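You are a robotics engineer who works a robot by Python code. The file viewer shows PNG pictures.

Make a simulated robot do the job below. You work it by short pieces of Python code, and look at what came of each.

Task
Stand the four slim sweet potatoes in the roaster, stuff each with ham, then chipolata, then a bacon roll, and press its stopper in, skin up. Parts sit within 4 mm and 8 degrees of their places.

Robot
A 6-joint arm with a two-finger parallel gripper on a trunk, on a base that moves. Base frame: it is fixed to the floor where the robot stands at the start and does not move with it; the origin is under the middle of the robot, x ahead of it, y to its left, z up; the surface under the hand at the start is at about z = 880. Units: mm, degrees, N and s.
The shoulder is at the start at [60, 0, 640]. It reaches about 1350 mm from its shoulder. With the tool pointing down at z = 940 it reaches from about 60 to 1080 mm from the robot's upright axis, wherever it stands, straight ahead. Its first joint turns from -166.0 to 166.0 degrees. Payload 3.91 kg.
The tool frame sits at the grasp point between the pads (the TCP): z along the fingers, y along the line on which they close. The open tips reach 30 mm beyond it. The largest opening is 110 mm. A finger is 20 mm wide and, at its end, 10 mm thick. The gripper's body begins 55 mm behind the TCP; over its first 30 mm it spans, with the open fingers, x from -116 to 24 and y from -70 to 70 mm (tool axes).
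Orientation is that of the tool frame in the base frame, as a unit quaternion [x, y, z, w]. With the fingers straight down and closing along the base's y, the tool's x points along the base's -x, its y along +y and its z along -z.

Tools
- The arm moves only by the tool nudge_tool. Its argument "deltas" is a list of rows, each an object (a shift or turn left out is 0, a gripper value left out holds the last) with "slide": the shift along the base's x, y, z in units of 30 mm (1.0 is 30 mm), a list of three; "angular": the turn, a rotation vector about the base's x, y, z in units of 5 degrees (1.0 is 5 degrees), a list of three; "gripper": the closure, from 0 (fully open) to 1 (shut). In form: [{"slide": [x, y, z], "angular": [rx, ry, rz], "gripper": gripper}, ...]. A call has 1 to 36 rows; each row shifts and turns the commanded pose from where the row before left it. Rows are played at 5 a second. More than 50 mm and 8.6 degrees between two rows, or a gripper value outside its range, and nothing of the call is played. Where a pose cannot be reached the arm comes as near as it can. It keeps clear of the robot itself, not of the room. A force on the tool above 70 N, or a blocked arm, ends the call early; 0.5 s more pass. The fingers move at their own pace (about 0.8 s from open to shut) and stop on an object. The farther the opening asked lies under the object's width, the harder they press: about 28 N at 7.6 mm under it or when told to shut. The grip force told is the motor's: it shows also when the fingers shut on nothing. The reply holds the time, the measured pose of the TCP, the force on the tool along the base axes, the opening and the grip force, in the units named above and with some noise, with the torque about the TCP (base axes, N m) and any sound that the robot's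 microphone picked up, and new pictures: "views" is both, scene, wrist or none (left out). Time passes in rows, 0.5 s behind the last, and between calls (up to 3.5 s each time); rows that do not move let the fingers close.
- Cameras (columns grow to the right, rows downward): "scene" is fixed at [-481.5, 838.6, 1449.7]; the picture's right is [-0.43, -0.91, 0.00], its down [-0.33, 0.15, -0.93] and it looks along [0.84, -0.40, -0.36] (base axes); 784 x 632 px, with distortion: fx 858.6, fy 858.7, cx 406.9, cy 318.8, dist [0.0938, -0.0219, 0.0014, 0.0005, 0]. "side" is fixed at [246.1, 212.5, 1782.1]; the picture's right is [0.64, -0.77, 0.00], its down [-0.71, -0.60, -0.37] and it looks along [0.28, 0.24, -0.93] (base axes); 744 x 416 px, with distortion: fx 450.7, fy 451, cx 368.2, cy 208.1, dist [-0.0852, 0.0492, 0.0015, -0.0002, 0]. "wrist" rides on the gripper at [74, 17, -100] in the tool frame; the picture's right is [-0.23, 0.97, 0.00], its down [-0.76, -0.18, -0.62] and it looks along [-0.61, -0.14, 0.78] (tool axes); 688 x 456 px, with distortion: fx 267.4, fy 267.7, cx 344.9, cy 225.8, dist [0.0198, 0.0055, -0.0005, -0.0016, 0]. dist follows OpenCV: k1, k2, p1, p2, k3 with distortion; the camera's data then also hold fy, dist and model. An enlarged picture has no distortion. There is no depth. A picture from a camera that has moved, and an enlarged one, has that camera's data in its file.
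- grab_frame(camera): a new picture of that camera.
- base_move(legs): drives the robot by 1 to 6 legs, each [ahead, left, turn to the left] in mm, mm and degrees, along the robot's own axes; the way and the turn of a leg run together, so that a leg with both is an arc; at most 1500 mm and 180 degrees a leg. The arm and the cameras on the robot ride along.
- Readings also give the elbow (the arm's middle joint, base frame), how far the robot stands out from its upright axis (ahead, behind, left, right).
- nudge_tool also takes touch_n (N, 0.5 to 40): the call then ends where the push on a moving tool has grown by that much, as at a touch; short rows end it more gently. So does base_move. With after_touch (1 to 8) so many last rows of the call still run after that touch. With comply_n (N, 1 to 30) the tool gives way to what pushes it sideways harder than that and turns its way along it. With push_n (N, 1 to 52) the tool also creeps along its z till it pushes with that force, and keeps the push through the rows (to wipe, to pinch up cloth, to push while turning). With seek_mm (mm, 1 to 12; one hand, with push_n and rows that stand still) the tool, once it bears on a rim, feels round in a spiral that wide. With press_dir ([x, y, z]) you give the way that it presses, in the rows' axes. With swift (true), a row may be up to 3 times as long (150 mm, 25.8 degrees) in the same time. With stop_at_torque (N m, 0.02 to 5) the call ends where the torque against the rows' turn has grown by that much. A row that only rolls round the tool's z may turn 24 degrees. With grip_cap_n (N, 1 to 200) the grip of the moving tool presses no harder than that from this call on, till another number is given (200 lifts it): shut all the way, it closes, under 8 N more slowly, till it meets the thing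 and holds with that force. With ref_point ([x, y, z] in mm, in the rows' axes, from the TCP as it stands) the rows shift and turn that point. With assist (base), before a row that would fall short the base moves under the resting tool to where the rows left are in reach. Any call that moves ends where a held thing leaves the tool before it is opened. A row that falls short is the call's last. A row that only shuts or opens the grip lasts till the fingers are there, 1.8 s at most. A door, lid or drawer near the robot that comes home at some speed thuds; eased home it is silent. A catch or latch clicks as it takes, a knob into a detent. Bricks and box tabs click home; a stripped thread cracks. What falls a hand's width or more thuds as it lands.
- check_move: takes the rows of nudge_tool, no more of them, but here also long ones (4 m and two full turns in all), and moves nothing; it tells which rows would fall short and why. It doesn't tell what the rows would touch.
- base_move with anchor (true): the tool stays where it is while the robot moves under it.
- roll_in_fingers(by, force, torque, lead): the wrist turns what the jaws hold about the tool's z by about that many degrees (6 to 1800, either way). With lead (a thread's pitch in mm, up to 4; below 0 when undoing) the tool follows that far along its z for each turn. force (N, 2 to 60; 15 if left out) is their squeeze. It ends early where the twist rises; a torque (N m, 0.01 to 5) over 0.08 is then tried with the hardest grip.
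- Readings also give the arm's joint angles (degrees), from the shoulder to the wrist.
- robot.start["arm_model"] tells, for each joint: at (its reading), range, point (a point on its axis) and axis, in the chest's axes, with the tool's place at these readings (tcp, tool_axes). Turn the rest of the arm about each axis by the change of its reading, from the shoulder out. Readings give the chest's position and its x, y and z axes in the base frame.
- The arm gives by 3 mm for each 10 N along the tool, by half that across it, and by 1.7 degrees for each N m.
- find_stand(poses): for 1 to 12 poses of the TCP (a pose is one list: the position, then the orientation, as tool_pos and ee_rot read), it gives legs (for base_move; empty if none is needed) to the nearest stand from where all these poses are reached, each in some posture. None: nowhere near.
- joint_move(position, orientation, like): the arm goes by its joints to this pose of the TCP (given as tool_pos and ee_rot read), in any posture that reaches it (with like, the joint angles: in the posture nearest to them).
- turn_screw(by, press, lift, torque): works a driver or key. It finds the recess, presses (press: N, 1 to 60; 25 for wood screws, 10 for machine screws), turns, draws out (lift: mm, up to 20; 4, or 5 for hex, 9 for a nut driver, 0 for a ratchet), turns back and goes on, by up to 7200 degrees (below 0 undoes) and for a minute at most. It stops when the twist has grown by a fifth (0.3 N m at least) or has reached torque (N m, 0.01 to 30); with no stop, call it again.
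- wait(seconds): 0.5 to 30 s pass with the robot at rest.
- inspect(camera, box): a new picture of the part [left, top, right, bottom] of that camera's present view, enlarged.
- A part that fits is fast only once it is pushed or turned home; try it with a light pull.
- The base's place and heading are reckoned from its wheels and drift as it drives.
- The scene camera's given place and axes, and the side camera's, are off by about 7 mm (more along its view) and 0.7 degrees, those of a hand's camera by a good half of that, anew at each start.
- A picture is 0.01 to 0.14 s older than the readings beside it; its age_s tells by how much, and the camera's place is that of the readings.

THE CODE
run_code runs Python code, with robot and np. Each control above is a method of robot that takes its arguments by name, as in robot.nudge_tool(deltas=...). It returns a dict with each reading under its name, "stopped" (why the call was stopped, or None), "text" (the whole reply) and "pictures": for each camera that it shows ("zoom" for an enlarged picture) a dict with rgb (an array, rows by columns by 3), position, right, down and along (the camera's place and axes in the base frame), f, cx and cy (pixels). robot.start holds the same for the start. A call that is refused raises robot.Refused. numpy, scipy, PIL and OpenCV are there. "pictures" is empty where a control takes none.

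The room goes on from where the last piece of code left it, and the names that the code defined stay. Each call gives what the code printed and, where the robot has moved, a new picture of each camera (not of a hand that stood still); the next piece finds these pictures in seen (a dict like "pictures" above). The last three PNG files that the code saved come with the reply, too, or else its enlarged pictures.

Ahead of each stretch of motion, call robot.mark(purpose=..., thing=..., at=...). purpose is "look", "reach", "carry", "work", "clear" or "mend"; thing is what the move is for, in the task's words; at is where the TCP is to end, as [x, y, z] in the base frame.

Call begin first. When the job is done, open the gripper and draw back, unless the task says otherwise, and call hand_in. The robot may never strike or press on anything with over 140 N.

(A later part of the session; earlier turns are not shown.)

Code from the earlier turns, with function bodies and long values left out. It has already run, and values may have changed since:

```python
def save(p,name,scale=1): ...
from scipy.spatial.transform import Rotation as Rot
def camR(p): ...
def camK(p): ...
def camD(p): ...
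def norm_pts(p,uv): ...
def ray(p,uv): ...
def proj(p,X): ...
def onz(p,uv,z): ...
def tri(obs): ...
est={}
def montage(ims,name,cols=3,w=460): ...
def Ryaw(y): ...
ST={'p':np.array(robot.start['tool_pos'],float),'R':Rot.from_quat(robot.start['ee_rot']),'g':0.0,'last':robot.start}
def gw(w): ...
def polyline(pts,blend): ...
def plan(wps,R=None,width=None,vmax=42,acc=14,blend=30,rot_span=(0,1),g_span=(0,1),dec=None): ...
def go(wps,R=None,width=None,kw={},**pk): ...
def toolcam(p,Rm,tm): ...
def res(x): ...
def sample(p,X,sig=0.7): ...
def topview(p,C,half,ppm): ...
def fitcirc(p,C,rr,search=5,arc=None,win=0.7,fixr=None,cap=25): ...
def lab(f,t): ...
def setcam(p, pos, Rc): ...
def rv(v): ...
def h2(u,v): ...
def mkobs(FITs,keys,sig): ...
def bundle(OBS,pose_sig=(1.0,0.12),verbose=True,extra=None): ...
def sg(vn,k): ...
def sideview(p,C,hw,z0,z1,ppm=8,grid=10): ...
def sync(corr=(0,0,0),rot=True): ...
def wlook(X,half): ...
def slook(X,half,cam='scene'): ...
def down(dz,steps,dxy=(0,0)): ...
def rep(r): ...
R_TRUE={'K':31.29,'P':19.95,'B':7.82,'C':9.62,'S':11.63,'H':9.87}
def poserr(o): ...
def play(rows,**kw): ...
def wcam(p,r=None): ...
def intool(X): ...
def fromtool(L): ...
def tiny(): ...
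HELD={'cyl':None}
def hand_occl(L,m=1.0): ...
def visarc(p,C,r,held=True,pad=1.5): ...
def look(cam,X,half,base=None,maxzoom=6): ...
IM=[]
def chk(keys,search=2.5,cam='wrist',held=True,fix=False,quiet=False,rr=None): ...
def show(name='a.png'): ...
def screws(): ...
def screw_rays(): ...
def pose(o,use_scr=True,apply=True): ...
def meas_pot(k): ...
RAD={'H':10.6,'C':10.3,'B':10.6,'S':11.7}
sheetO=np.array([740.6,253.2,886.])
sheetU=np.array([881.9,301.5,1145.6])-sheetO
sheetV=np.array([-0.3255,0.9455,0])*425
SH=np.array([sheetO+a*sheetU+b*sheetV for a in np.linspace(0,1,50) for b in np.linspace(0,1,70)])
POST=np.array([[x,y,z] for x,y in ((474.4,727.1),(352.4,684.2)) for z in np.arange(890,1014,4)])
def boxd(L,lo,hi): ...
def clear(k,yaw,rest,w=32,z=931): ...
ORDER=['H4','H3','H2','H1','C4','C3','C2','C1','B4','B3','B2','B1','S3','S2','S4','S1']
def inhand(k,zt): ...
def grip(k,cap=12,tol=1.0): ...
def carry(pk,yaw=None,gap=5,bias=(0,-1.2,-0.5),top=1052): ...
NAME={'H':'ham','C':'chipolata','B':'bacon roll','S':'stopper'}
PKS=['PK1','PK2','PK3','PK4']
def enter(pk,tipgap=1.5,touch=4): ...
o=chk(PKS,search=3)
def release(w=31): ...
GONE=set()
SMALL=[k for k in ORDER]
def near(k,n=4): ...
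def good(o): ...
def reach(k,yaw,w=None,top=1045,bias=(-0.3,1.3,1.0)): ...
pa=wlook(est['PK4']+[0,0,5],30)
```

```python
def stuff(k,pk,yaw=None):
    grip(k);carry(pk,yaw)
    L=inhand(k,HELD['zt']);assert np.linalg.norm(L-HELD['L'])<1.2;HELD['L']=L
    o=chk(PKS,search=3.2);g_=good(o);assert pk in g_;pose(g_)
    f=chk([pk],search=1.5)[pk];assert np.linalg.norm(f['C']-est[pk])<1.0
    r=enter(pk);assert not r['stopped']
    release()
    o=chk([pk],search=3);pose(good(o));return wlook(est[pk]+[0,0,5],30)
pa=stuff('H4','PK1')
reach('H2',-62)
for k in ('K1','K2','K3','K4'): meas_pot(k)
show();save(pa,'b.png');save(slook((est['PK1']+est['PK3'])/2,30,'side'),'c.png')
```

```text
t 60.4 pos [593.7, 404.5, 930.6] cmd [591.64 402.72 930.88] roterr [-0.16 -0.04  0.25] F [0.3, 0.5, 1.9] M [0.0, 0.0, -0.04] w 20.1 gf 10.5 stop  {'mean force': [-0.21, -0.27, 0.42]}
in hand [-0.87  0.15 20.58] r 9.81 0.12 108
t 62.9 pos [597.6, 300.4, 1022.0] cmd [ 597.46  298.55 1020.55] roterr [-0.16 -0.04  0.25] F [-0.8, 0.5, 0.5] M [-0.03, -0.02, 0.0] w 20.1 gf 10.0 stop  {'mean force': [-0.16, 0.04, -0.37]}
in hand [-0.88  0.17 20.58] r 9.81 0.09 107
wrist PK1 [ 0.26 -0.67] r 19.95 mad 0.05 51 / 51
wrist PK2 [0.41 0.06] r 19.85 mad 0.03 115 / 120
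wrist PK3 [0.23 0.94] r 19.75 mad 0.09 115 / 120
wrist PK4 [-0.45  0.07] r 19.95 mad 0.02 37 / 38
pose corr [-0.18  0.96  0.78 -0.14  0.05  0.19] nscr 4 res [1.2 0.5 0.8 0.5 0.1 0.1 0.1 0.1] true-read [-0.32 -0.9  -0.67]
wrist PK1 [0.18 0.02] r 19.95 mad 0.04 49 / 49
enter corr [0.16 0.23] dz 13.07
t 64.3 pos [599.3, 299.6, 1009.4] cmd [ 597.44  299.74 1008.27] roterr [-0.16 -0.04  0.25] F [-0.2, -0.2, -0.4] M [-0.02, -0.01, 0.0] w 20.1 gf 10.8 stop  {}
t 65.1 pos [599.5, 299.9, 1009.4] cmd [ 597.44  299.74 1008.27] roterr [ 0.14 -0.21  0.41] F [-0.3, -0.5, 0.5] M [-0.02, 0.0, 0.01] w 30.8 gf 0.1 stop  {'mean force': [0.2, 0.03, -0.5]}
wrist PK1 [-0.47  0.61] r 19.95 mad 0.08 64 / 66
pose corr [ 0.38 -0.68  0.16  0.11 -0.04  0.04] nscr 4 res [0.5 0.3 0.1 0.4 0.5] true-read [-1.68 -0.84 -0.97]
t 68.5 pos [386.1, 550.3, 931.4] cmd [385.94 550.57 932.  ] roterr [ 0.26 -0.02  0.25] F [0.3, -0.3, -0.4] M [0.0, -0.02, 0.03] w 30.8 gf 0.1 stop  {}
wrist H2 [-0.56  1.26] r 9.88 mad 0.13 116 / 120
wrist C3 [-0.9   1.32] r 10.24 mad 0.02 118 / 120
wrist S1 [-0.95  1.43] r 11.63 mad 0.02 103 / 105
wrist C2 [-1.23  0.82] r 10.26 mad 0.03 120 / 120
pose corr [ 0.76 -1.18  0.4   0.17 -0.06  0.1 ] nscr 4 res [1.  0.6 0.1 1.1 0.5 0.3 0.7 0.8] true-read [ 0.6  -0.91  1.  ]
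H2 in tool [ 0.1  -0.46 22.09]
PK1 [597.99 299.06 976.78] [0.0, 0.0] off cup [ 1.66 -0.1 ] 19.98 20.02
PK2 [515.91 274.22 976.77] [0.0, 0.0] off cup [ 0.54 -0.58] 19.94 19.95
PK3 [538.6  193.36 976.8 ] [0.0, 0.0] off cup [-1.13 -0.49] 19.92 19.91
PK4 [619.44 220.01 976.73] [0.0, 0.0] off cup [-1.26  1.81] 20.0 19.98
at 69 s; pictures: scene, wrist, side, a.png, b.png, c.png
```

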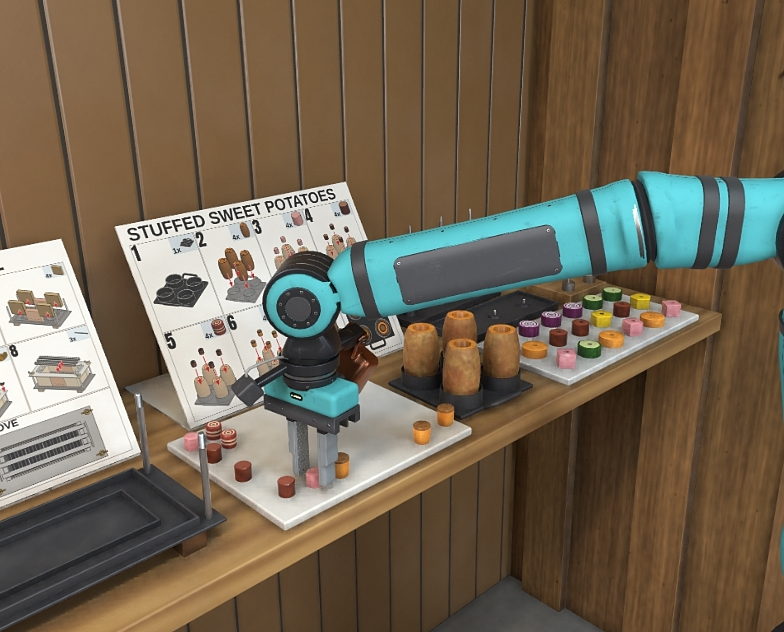

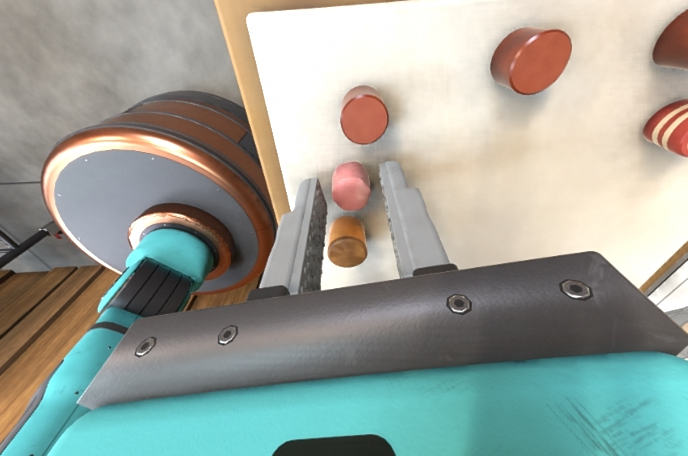

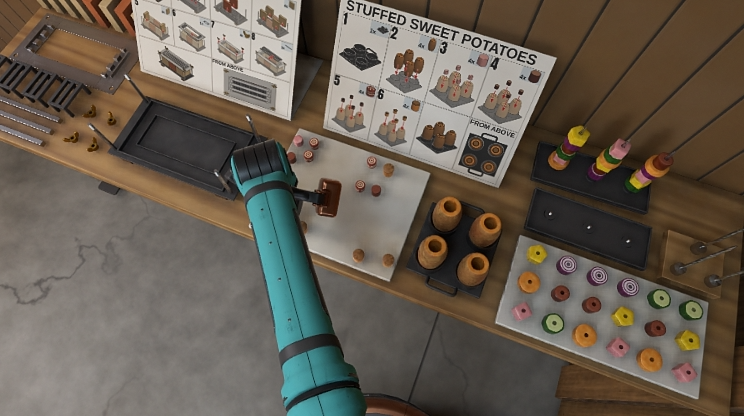

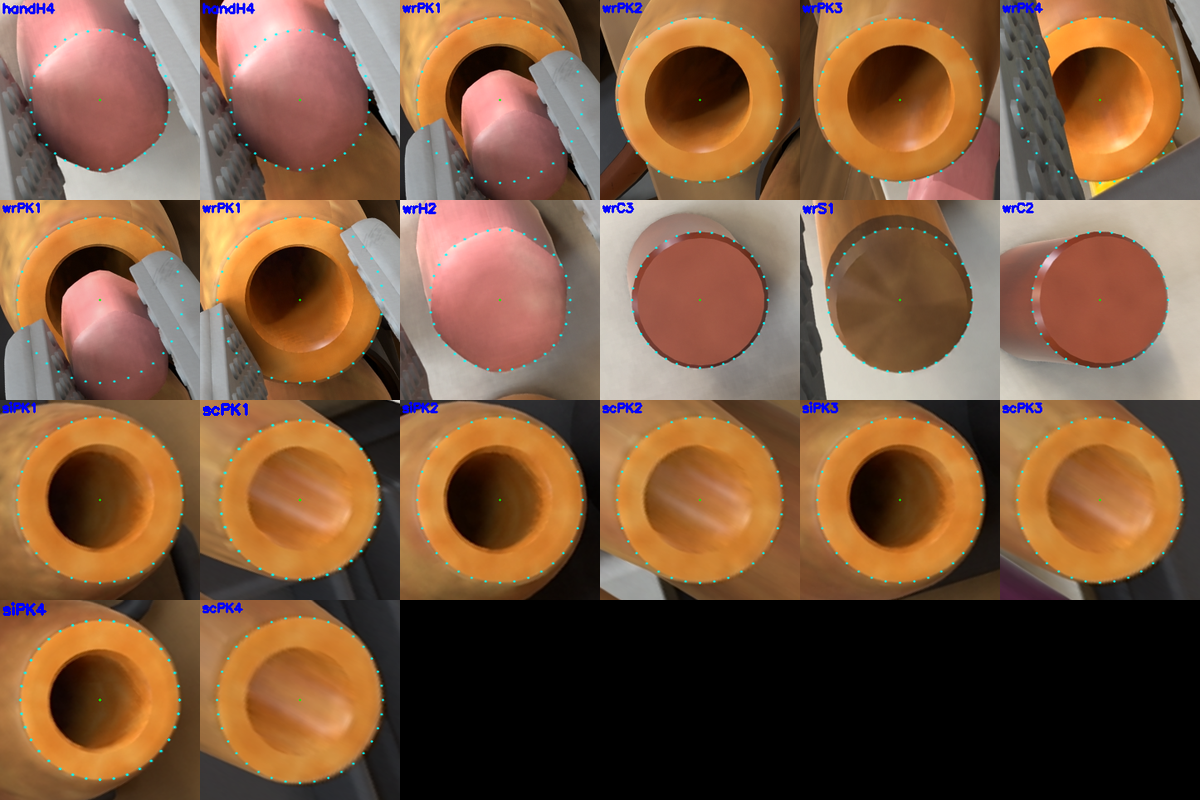

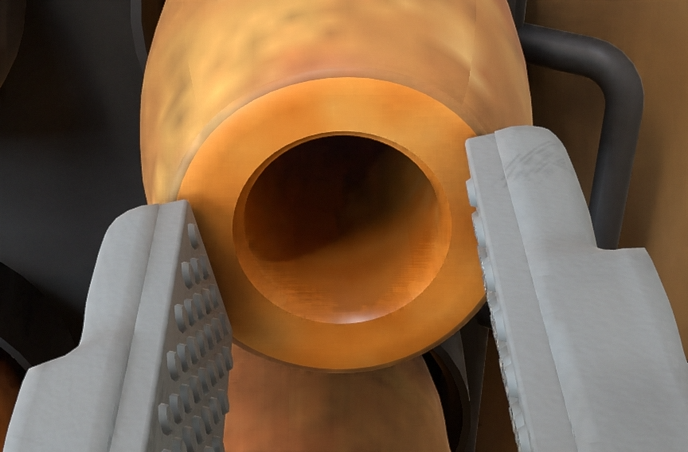

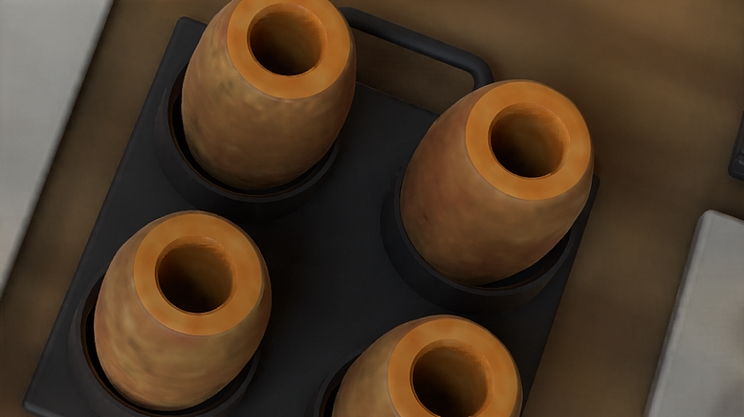

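```python
ST['R']=Rot.from_rotvec([0,0,0.1],degrees=True)*ST['R']
_play=play
def play(rows,**kw):
    p,R=ST['p'].copy(),ST['R'];m=999
    for row in rows:
        for h in range(3):
            p=p+10*np.array(row.get('slide',[0,0,0]));R=Rot.from_rotvec(5/3*np.array(row.get('angular',[0,0,0.])),degrees=True)*R
            for P,mm in ((SH,0),(POST,5)):
                L=(P-p)@R.as_matrix();m=min(m,min(boxd(L,[-116,-50,-150],[0,50,-55]).min(),boxd(L,[-24,-57,-150],[24,57,-55]).min(),boxd(L,[55,-5,-135],[105,42,-82]).min(),boxd(L,[-10,-34,-55],[10,34,30]).min(),boxd(L,[-65,-65,-280],[65,65,-130]).min())-mm)
    if len(rows)>8: print('room',round(m,1))
    assert m>10,m
    return _play(rows,**kw)
pa=stuff('H2','PK2')
reach('H1',-72)
show();save(pa,'b.png');save(slook(est['PK2'],30,'side'),'c.png')
```

```text
t 69.8 pos [385.9, 551.6, 931.2] cmd [386.24 549.27 931.  ] roterr [0.06 0.1  0.15] F [0.4, -0.1, -0.3] M [0.05, 0.01, 0.0] w 20.0 gf 9.7 stop  {'mean force': [0.29, -0.16, -0.36]}
in hand [-1.68 -0.49 20.69] r 10.01 0.09 107
room 25.4
t 73.4 pos [513.6, 277.7, 1021.8] cmd [ 515.56  274.73 1020.67] roterr [0.06 0.1  0.15] F [1.5, -0.4, -0.3] M [0.01, 0.01, -0.01] w 20.0 gf 10.6 stop  {'mean force': [0.18, 0.56, -0.22]}
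in hand [-1.71 -0.49 20.69] r 10.03 0.09 104
wrist PK1 [ 1.46 -1.88] r 19.89 mad 0.05 120 / 120
wrist PK2 [ 1.45 -1.57] r 19.95 mad 0.04 50 / 50
wrist PK4 [ 1.2  -1.82] r 19.95 mad 0.03 36 / 36
pose corr [-1.49  1.69  0.48  0.08  0.1   0.14] nscr 4 res [0.5 0.3 0.2 0.1 0.1 0.5 0.5] true-read [ 0.47 -1.28 -0.65]
wrist PK2 [ 0.   -0.05] r 19.95 mad 0.04 44 / 44
enter corr [ 1.47 -0.46] dz 12.88
t 74.9 pos [516.9, 275.6, 1007.0] cmd [ 515.54  275.96 1008.27] roterr [0.06 0.1  0.15] F [-1.0, 0.1, 0.1] M [-0.02, 0.03, 0.02] w 20.0 gf 9.9 stop  {}
t 75.6 pos [517.1, 275.7, 1006.6] cmd [ 515.54  275.96 1008.27] roterr [0.02 0.26 0.15] F [1.0, -0.1, -0.2] M [0.01, -0.01, 0.0] w 31.0 gf 0.0 stop  {'mean force': [0.03, -0.05, -0.07]}
wrist PK2 [-0.47 -0.71] r 19.95 mad 0.04 47 / 66
pose corr [ 0.67 -0.02 -1.23 -0.01  0.04  0.05] nscr 4 res [0.2 0.6 0.3 0.4 0.5] true-read [-0.89  0.24  0.44]
room 32.4
t 79.2 pos [541.6, 662.8, 931.6] cmd [540.01 662.81 932.  ] roterr [-0.07 -0.09  0.07] F [0.8, -0.1, 0.1] M [0.01, 0.03, 0.02] w 31.0 gf 0.1 stop  {}
wrist H1 [-0.35  1.78] r 9.84 mad 0.1 106 / 120
wrist C1 [-0.95  2.05] r 9.62 mad 0.09 57 / 64
wrist B1 [-0.59  1.84] r 7.78 mad 0.06 104 / 104
wrist B2 [-0.48  1.62] r 7.82 mad 0.05 44 / 44
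pose corr [ 0.53 -1.87 -0.1  -0.03 -0.05  0.02] nscr 4 res [0.6 0.4 0.2 0.4 0.3 0.2] true-read [-1.06 -1.86  0.3 ]
H1 in tool [ 0.61 -0.04 21.59]
at 79 s; pictures: scene, wrist, side, a.png, b.png, c.png
```

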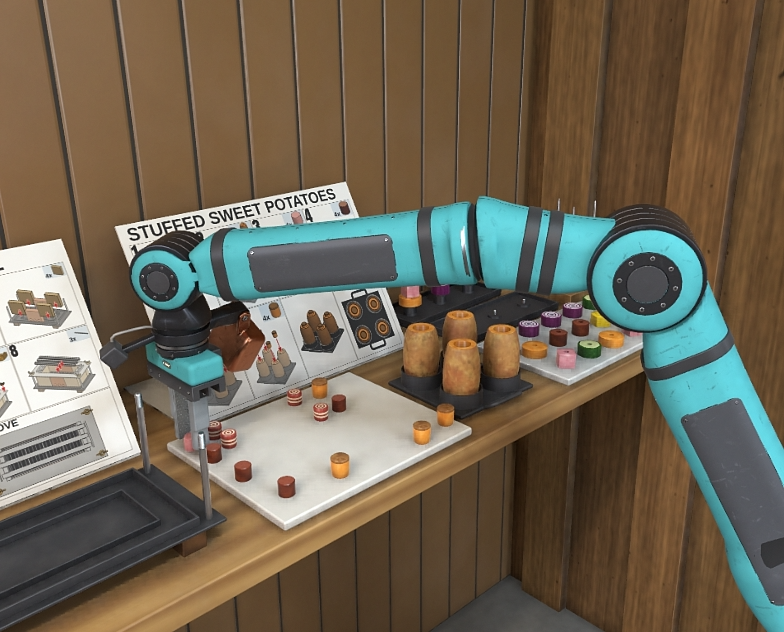

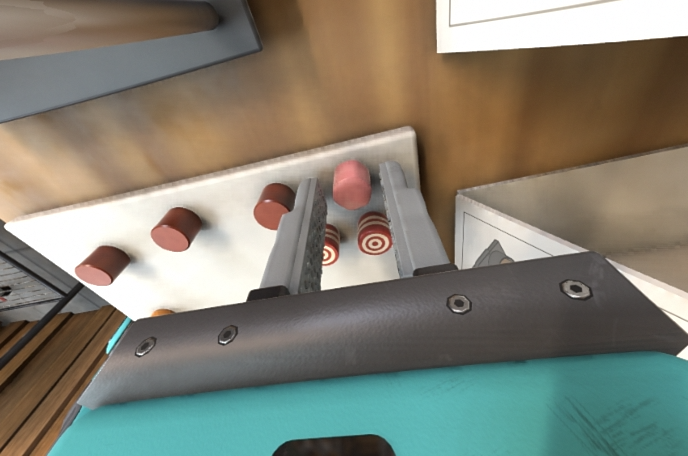

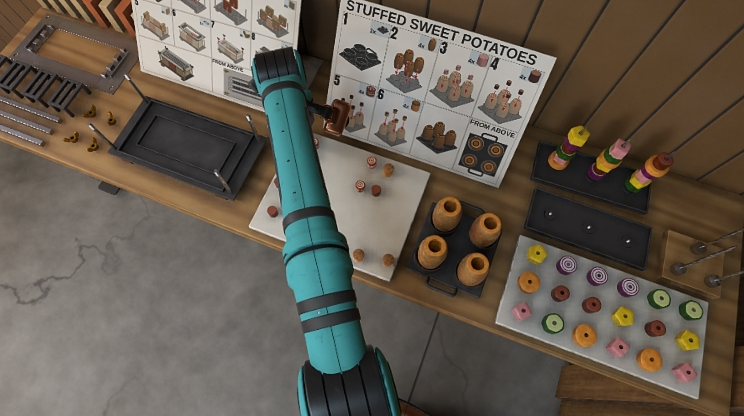

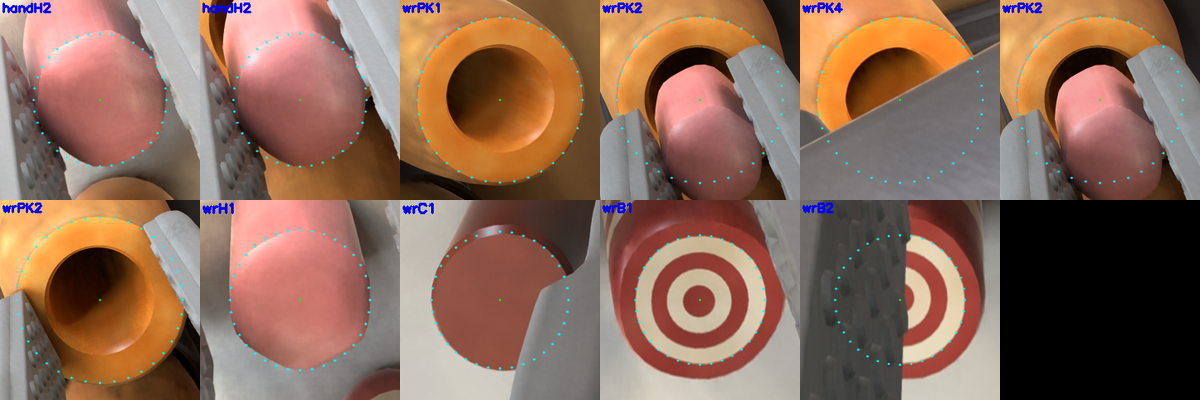

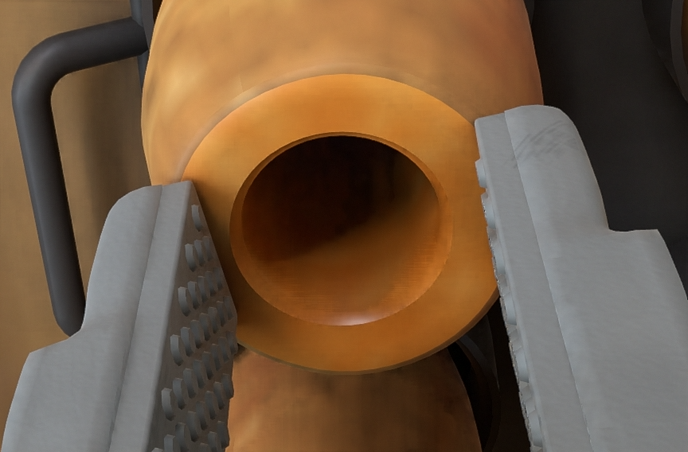

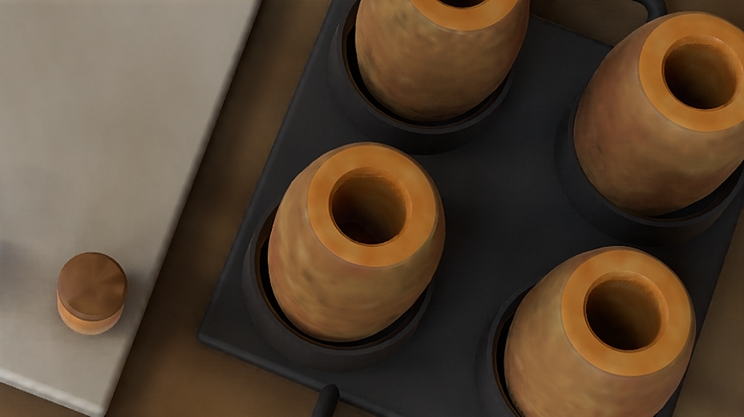

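```python
SH=np.array([sheetO+a*sheetU+b*sheetV for a in np.linspace(0,1,50) for b in np.linspace(0,1.6,110)])
def grip(k,cap=12,tol=1.8):
    zt=931. if k[0]!='S' else 938.
    d=np.r_[est[k][:2],zt]-ST['p'];rows=[]
    if np.linalg.norm(d[:2])>tol or abs(d[2])>2.0: rows.append({'slide':(d*0.8/30).tolist(),'gripper':gw(2*RAD[k[0]]+6)})
    r=play(rows+[{'gripper':gw(12.5)},{}],grip_cap_n=cap)
    assert 16<r['gripper_width']<25,r['gripper_width']
    HELD.update(k=k,zt=ST['p'][2]-est[k][2],zb=ST['p'][2]-891.6);HELD['cyl']=(RAD[k[0]]+1,HELD['zt']-1,HELD['zb']+1)
    HELD['L']=inhand(k,HELD['zt'])
enter.__defaults__=(2.0,4)
def bright(p,g=0.5): return (255*(p['rgb']/255.)**g).astype(np.uint8)
pa=stuff('H1','PK3',-62)
pb=wlook(est['PK2']-[0,0,25],22)
reach('C4',-60)
show();montage([bright(pa),bright(pb)],'b.png',2,688);save(bright(slook((est['PK2']+est['PK3'])/2,30,'side')),'c.png')
```

```text
t 80.5 pos [541.4, 662.6, 931.3] cmd [540.54 660.94 931.9 ] roterr [-0.25  0.04 -0.02] F [-0.5, 0.6, -0.1] M [0.06, -0.01, -0.02] w 20.1 gf 10.0 stop  {'mean force': [-0.15, 0.12, 0.02]}
in hand [ 0.08 -0.15 21.59] r 9.84 0.11 111
room 28.5
t 84.6 pos [539.4, 193.0, 1021.4] cmd [ 538.78  192.15 1021.6 ] roterr [-0.2   0.12 -0.01] F [-1.3, -0.7, -0.2] M [-0.04, 0.01, -0.01] w 20.1 gf 10.5 stop  {'mean force': [-0.08, -0.28, -0.36]}
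in hand [ 0.1  -0.15 21.59] r 9.87 0.13 116
wrist PK2 [ 0.04 -1.24] r 19.95 mad 0.06 40 / 40
wrist PK3 [-0.07 -1.27] r 19.95 mad 0.04 54 / 54
wrist PK4 [-0.5  -1.17] r 19.88 mad 0.07 116 / 120
pose corr [ 0.09  1.43  0.57 -0.08  0.03  0.02] nscr 4 res [0.9 0.9 0.5 0.3 0.3 0.2 0.1] true-read [-0.54  0.58  0.76]
wrist PK3 [ 0.02 -0.03] r 19.95 mad 0.05 52 / 52
enter corr [-0.08 -0.24] dz 13.36
t 86.0 pos [539.3, 192.9, 1009.5] cmd [ 538.79  193.34 1008.8 ] roterr [-0.2   0.12 -0.01] F [-0.5, -0.5, 0.0] M [0.0, 0.01, -0.01] w 20.1 gf 10.3 stop  {}
t 86.7 pos [539.5, 192.4, 1009.2] cmd [ 538.79  193.34 1008.8 ] roterr [ 0.1  -0.06  0.15] F [-0.6, -0.2, 0.9] M [0.01, 0.0, 0.02] w 31.2 gf 0.1 stop  {'mean force': [0.08, 0.01, 0.24]}
wrist PK3 [-0.54 -0.47] r 19.95 mad 0.06 65 / 68
pose corr [ 0.35  0.49  0.63  0.22 -0.06  0.02] nscr 4 res [0.9 0.4 0.2 0.3 0.3] true-read [-0.36  1.44  0.23]
room 75.0
t 89.8 pos [557.4, 453.2, 932.6] cmd [557.47 451.72 932.  ] roterr [-0.02 -0.26 -0.  ] F [0.3, -0.3, 0.6] M [0.01, -0.02, 0.03] w 31.2 gf 0.1 stop  {}
wrist C4 [0.23 1.08] r 10.18 mad 0.02 120 / 120
wrist B4 [0.77 0.35] r 7.75 mad 0.06 120 / 120
wrist B3 [0.18 0.33] r 7.74 mad 0.06 120 / 120
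wrist S4 [0.18 0.73] r 11.53 mad 0.0 83 / 86
pose corr [-0.79 -0.24  0.72  0.06 -0.13  0.02] nscr 4 res [2.4 1.1 0.3 0.3 0.1 0.1 0.4 0.4] true-read [-0.72 -1.72  0.12]
C4 in tool [-1.46  0.41 21.68]
at 90 s; pictures: scene, wrist, side, a.png, b.png, c.png
```

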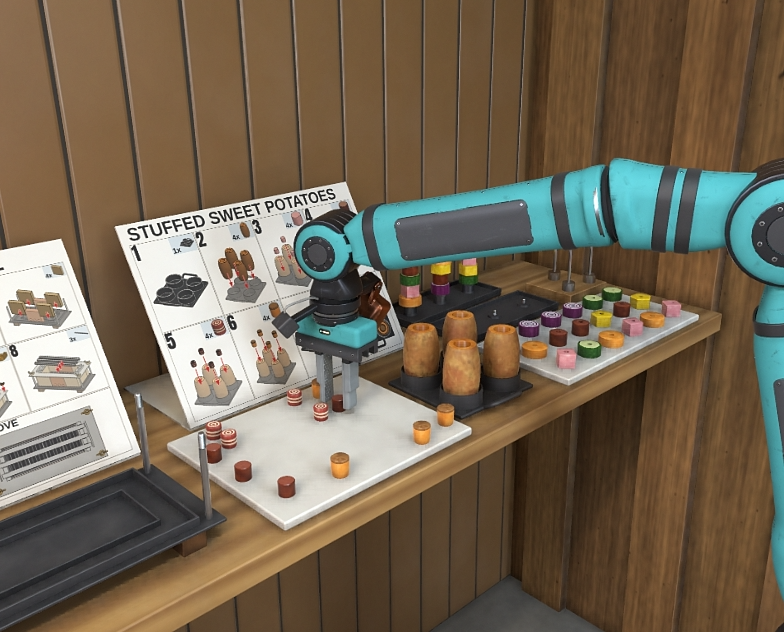

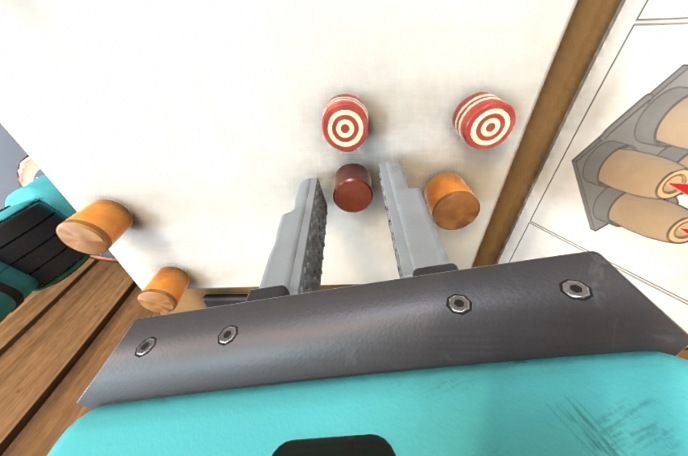

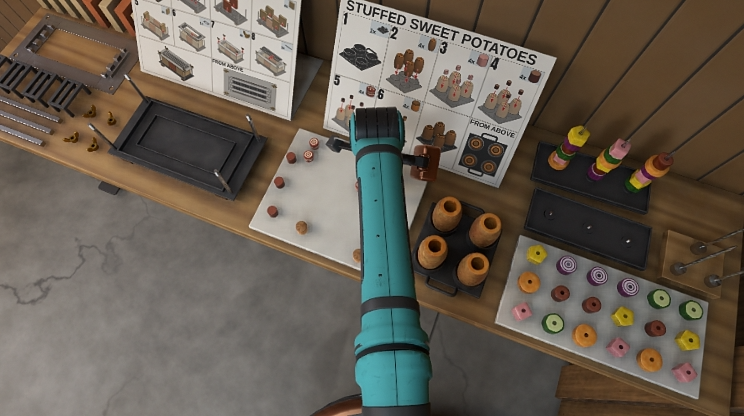

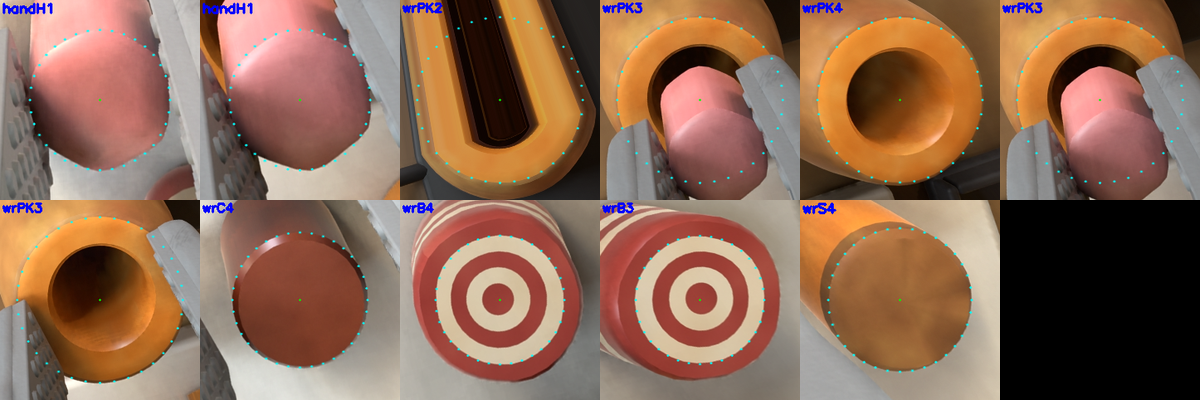

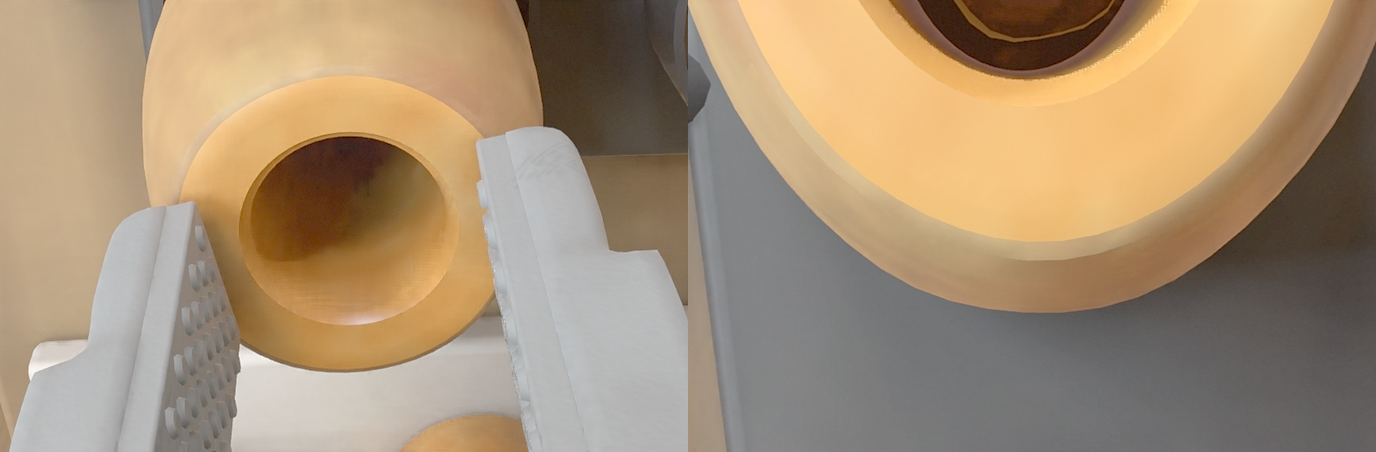

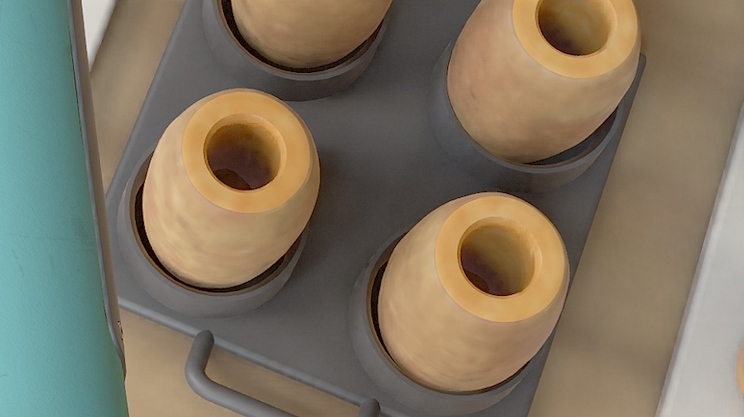

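```python
R_TRUE['C']=10.25
for k in ('C1','C2','C3','C4'): est[k][2]=910.3
pa=stuff('C4','PK4')
pb=wlook(est['PK1']-[0,0,25],22)
reach('C2',-60)
show();montage([bright(pa),bright(pb)],'b.png',2,688);save(bright(slook((est['PK1']+est['PK4'])/2,30,'side')),'c.png')
```

```text
t 91.0 pos [557.1, 452.7, 932.0] cmd [556.68 451.48 932.72] roterr [-0.  0. -0.] F [0.0, 0.1, 0.0] M [0.0, 0.01, 0.01] w 19.8 gf 10.2 stop  {'mean force': [-0.01, -0.01, 0.11]}
in hand [-1.38 -0.01 22.42] r 10.38 0.03 111
room 76.5
t 94.1 pos [618.7, 220.2, 1019.9] cmd [ 618.75  220.01 1022.35] roterr [-0.  0. -0.] F [0.4, 0.3, -0.6] M [0.0, 0.02, 0.02] w 19.8 gf 10.4 stop  {'mean force': [-0.15, 0.16, -0.29]}
in hand [-2.1  -0.07 22.42] r 9.83 0.05 116
wrist PK1 [-0.52 -0.5 ] r 19.95 mad 0.08 48 / 48
wrist PK2 [-2.02 -1.15] r 19.95 mad 0.01 46 / 46
wrist PK3 [-1.44 -2.38] r 20.36 mad 0.06 98 / 120
wrist PK4 [-0.31 -1.15] r 19.95 mad 0.08 53 / 53
pose corr [ 0.36  0.42 -2.4   0.04 -0.12 -0.12] nscr 4 res [0.8 0.9 0.2 2.6 0.6 0.5 0.4 0.4] true-read [0.41 0.23 0.05]
wrist PK4 [-0.16  0.14] r 19.95 mad 0.05 49 / 49
enter corr [-0.66  1.44] dz 11.22
t 95.7 pos [619.6, 222.5, 1013.4] cmd [ 618.45  221.87 1013.4 ] roterr [-0.  0. -0.] F [0.2, 0.2, -1.3] M [0.04, -0.03, 0.0] w 19.8 gf 10.6 stop stopped in row 5: the force on the tool changed by as much as was aske {}
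Traceback (most recent call last):
  File "code35", line 4, in <module>
    pa=stuff('C4','PK4')
  File "code32", line 7, in stuff
    r=enter(pk);assert not r['stopped']
                       ^^^^^^^^^^^^^^^^
AssertionError
at 96 s; pictures: scene, wrist, side, 358_zoom.png, 359_zoom.png, 360_zoom.png
```

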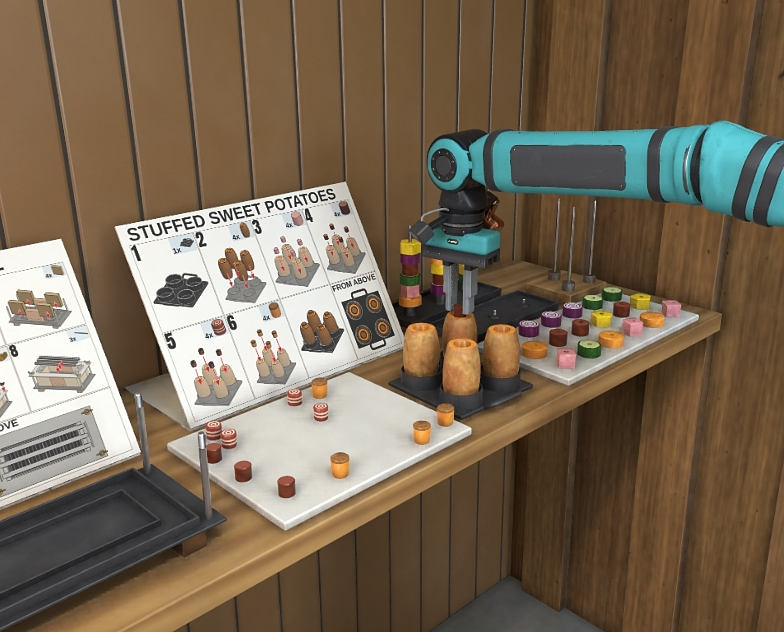

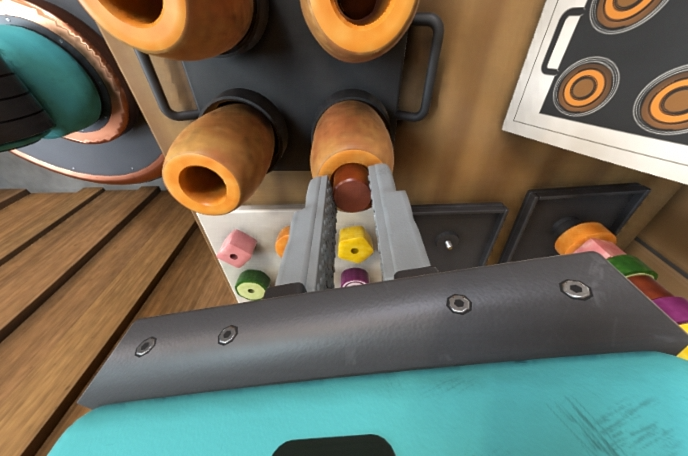

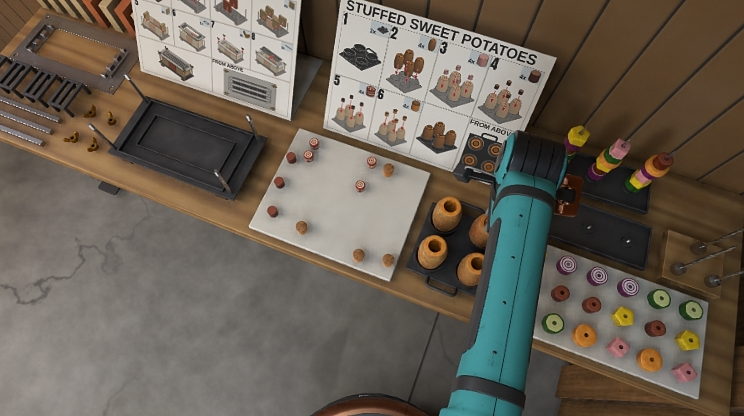

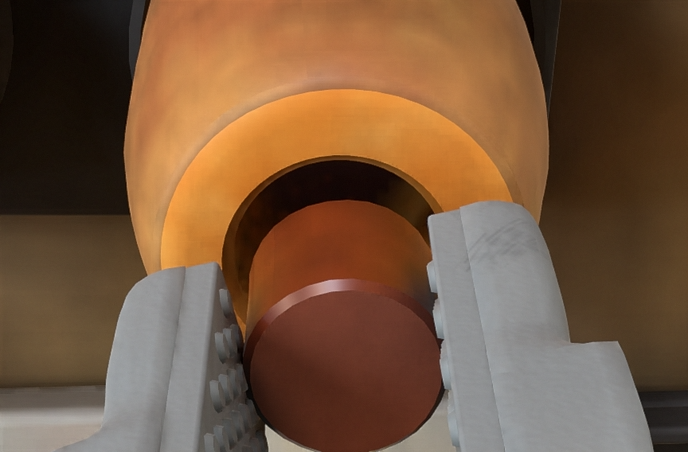

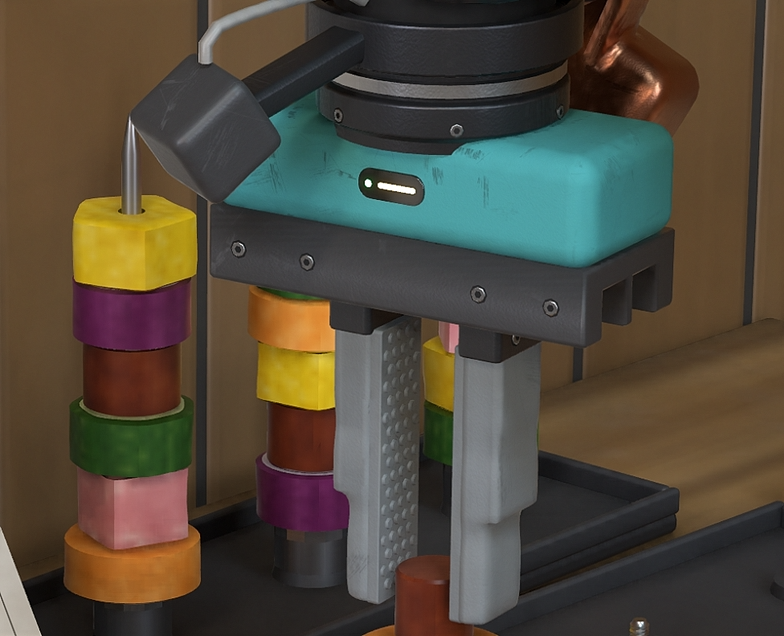

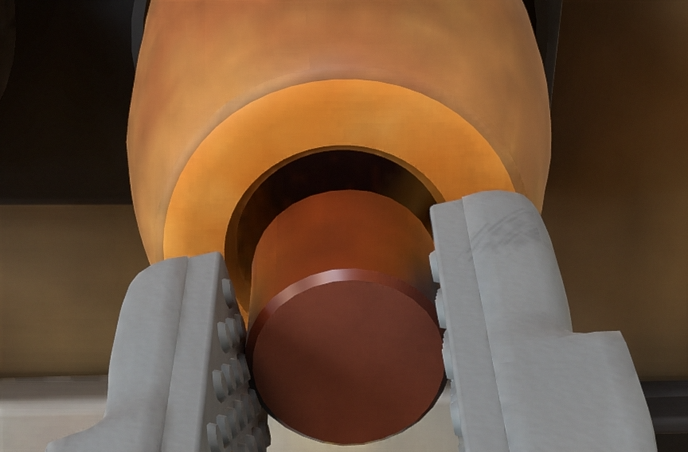

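```python
IM.clear()
o=chk(PKS,search=3.2);pose(good({k:v for k,v in o.items() if k!='PK4'}));f=chk(['PK4'])['PK4'];print('bore in tool',intool(f['C']),intool(est['PK4']))
p=wlook(fromtool([0,0,25]),22)
for z,rr in ((HELD['zt']-0.75,(9.5,9.8)),(HELD['zt'],(10.2,10.5))):
    f=fitcirc(p,fromtool([-1.5,0,z]),rr,search=1.5,cap=12,win=0.3);print(intool(f['C']),f['r'],f['mad']);IM.append(f['img'])
show();save(bright(p,.7),'b.png',1.5);save(slook(est['PK4']+[0,0,8],30),'c.png')
```

```text
wrist PK1 [ 0.35 -0.09] r 19.95 mad 0.01 52 / 52
wrist PK2 [ 0.76 -0.29] r 19.95 mad 0.05 50 / 50
wrist PK3 [1.12 0.15] r 19.88 mad 0.06 97 / 120
wrist PK4 [0.51 0.13] r 19.95 mad 0.0 37 / 37
pose corr [-0.65  0.04  0.72  0.01 -0.03 -0.17] nscr 4 res [0.3 0.5 0.7 0.3 0.1 0.3 0.4] true-read [-1.8  -0.59  0.72]
wrist PK4 [-0.06 -0.11] r 19.95 mad 0.04 38 / 38
bore in tool [-2.52  0.36 37.39] [-2.46  0.47 37.39]
[-1.58 -0.02 21.67] 9.692625873431501 0.03162905967921303
[-1.28 -0.21 22.42] 10.236017072509005 0.05902025778764841
at 96 s; pictures: a.png, b.png, c.png
```

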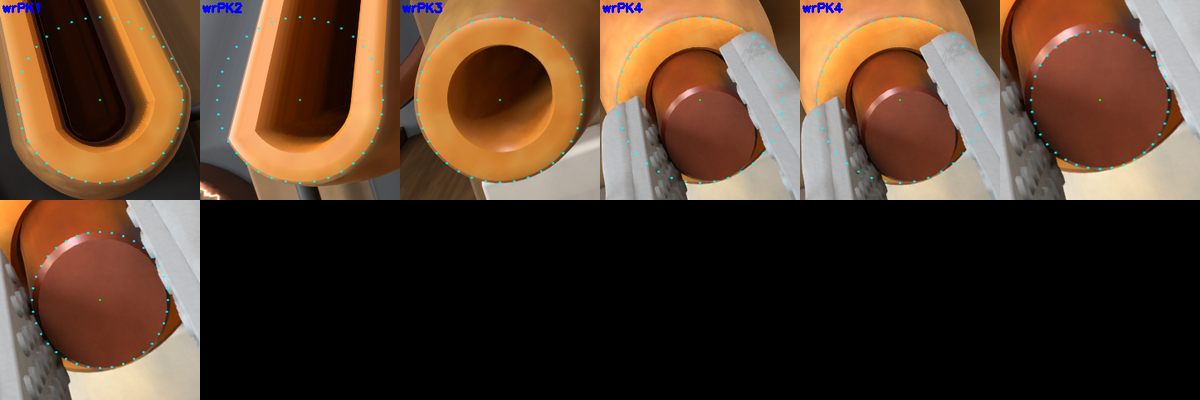

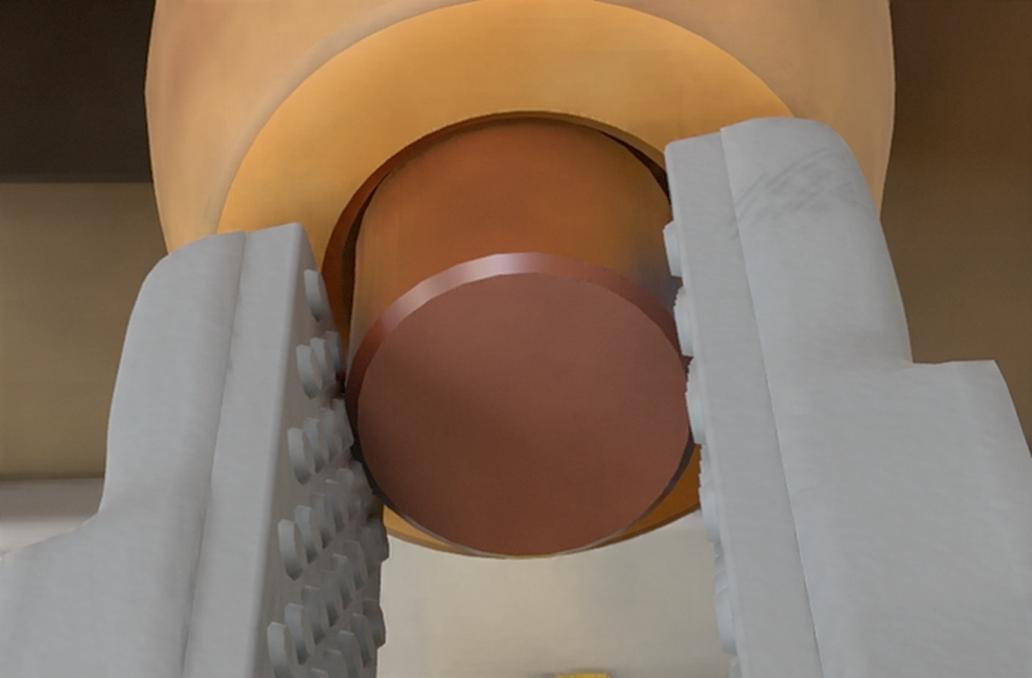

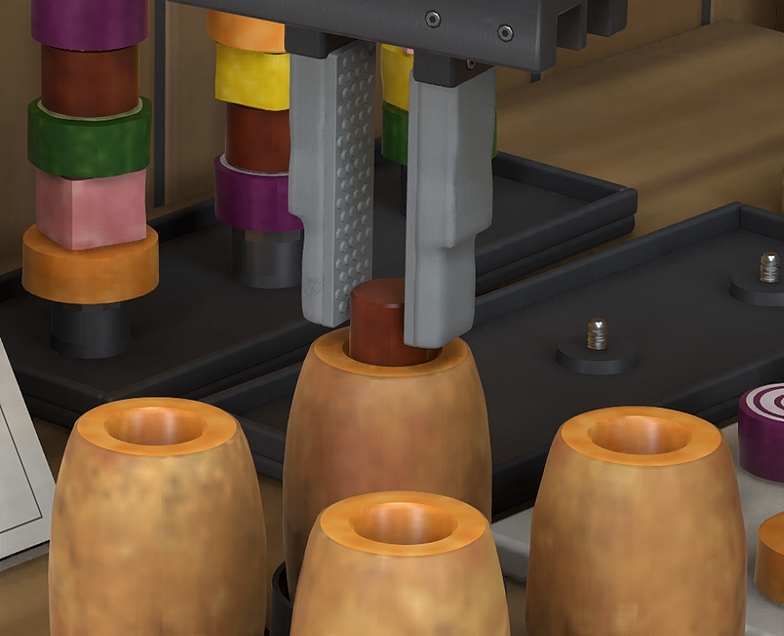

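```python
HELD['L']=np.array([-1.5,-0.05,22.4])
d=ST['R'].as_matrix()@np.array([-1.0,0.45,0])
r=play([{'slide':[d[0]/30,d[1]/30,0]},{'slide':[0,0,-1/30]},{'slide':[0,0,-2.2/30]},{'slide':[0,0,-2/30]}],touch_n=4)
o=chk(PKS,search=3.2);pose(good({k:v for k,v in o.items() if k!='PK4'}));f=chk(['PK4'])['PK4'];print('bore in tool',intool(f['C']),intool(est['PK4']));show()
```

```text
t 97.0 pos [618.5, 221.5, 1007.1] cmd [ 618.69  221.27 1008.92] roterr [-0.  0. -0.] F [-0.2, -0.2, 0.8] M [0.03, 0.01, 0.02] w 19.8 gf 10.0 stop  {}
wrist PK1 [ 0.02 -0.86] r 19.95 mad 0.05 50 / 50
wrist PK2 [-0.44 -1.19] r 19.95 mad 0.05 41 / 48
wrist PK3 [-0.09 -1.68] r 20.15 mad 0.06 96 / 120
wrist PK4 [ 0.25 -1.14] r 19.95 mad 0.04 41 / 51
pose corr [-0.17  0.86 -0.71  0.04 -0.03 -0.1 ] nscr 4 res [0.1 0.3 0.4 0.1 0.1 0.3 0.4] true-read [0.02 0.63 1.12]
wrist PK4 [ 0.02 -0.02] r 19.95 mad 0.05 43 / 48
bore in tool [-2.32 -0.25 31.49] [-2.29 -0.26 31.49]
at 97 s; pictures: scene, wrist, side, a.png
```

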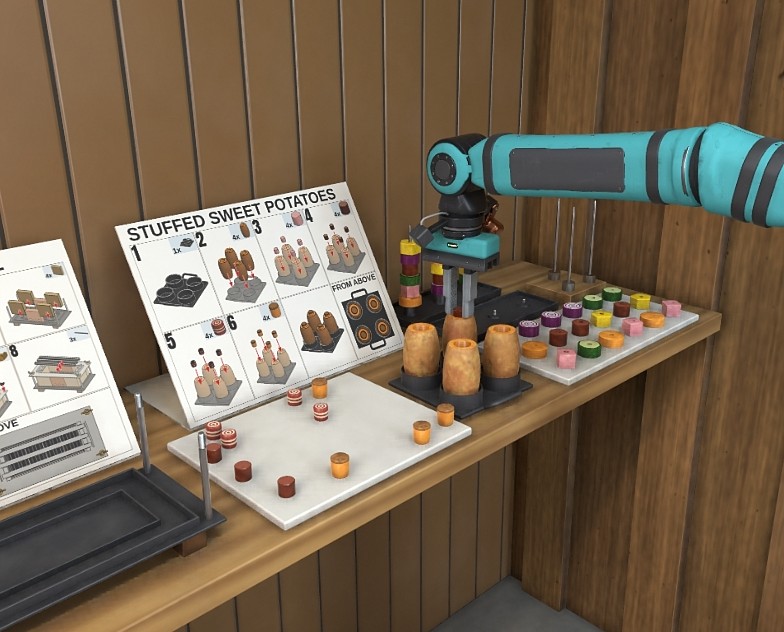

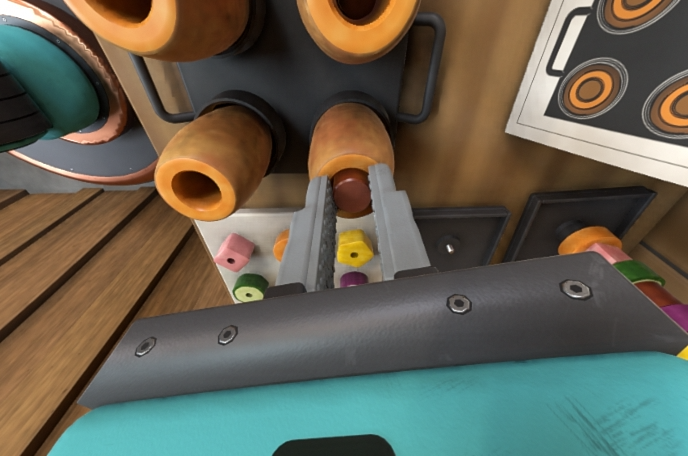

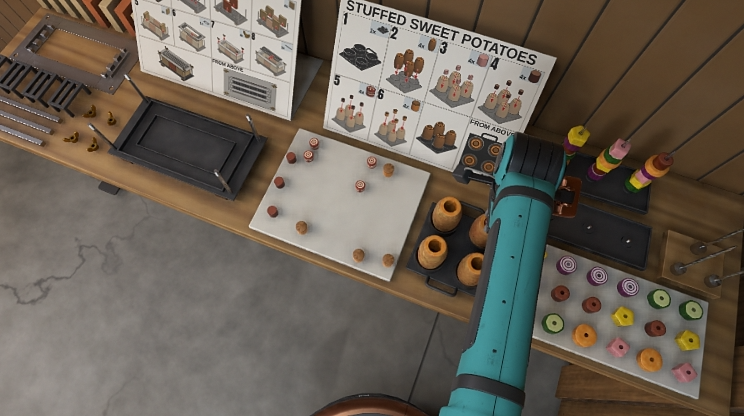

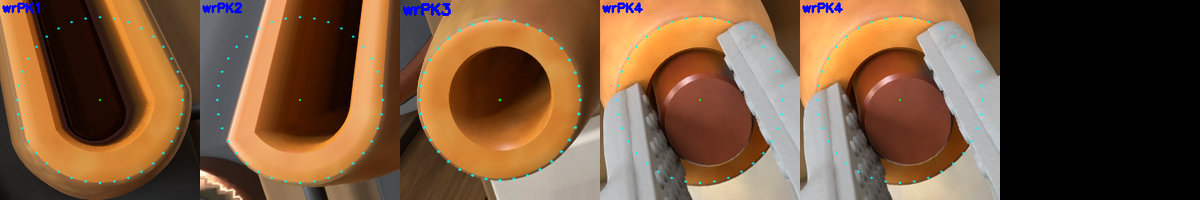

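```python
def inhand(k,zt):
    n=k[0]+'h';r0=R_TRUE[k[0]];dr=.25;win=.5
    if k[0]=='C': zt=zt-0.75;r0=9.65;dr=.11;win=.3
    est[n]=fromtool([0,0,zt]);p=wlook(est[n],18)
    f=fitcirc(p,est[n],(r0-dr,r0+dr),search=3,cap=8,win=win);IM.append(lab(f,'hand'+k));L=intool(f['C']);print('in hand',L,'r',round(f['r'],2),round(f['mad'],2),f['n']);return L
release();pa=wlook(est['PK4']+[0,0,5],30);pb=wlook(est['PK1']-[0,0,25],22)
reach('C2',-60,bias=(-0.2,1.1,0.5))
show();montage([bright(pa),bright(pb)],'b.png',2,688);save(bright(slook((est['PK1']+est['PK3'])/2,30,'side')),'c.png')
```

```text
t 97.5 pos [620.4, 222.3, 1008.7] cmd [ 618.52  222.13 1008.22] roterr [-0.  0. -0.] F [0.1, 0.2, 0.6] M [0.0, -0.01, 0.02] w 31.1 gf 0.0 stop  {'mean force': [-0.02, -0.08, 0.09]}
room 34.7
t 101.3 pos [438.8, 621.9, 931.4] cmd [438.93 623.41 931.5 ] roterr [ 0. -0. -0.] F [0.4, 0.6, 0.3] M [-0.01, 0.02, -0.01] w 31.1 gf 0.0 stop  {}
wrist C2 [0.32 2.22] r 9.88 mad 0.05 83 / 120
wrist C1 [-0.34  3.02] r 10.28 mad 0.03 120 / 120
wrist C3 [0.42 3.31] r 10.24 mad 0.01 118 / 120
wrist B2 [-0.6   3.17] r 7.73 mad 0.05 120 / 120
pose corr [-0.17 -2.51  1.04  0.09  0.11 -0.06] nscr 4 res [3.9 0.9 0.6 0.4 0.6 0.6 0.9 1. ] true-read [-0.04 -1.01  1.14]
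C2 in tool [ 1.04  1.02 22.24]
at 101 s; pictures: scene, wrist, side, a.png, b.png, c.png
```

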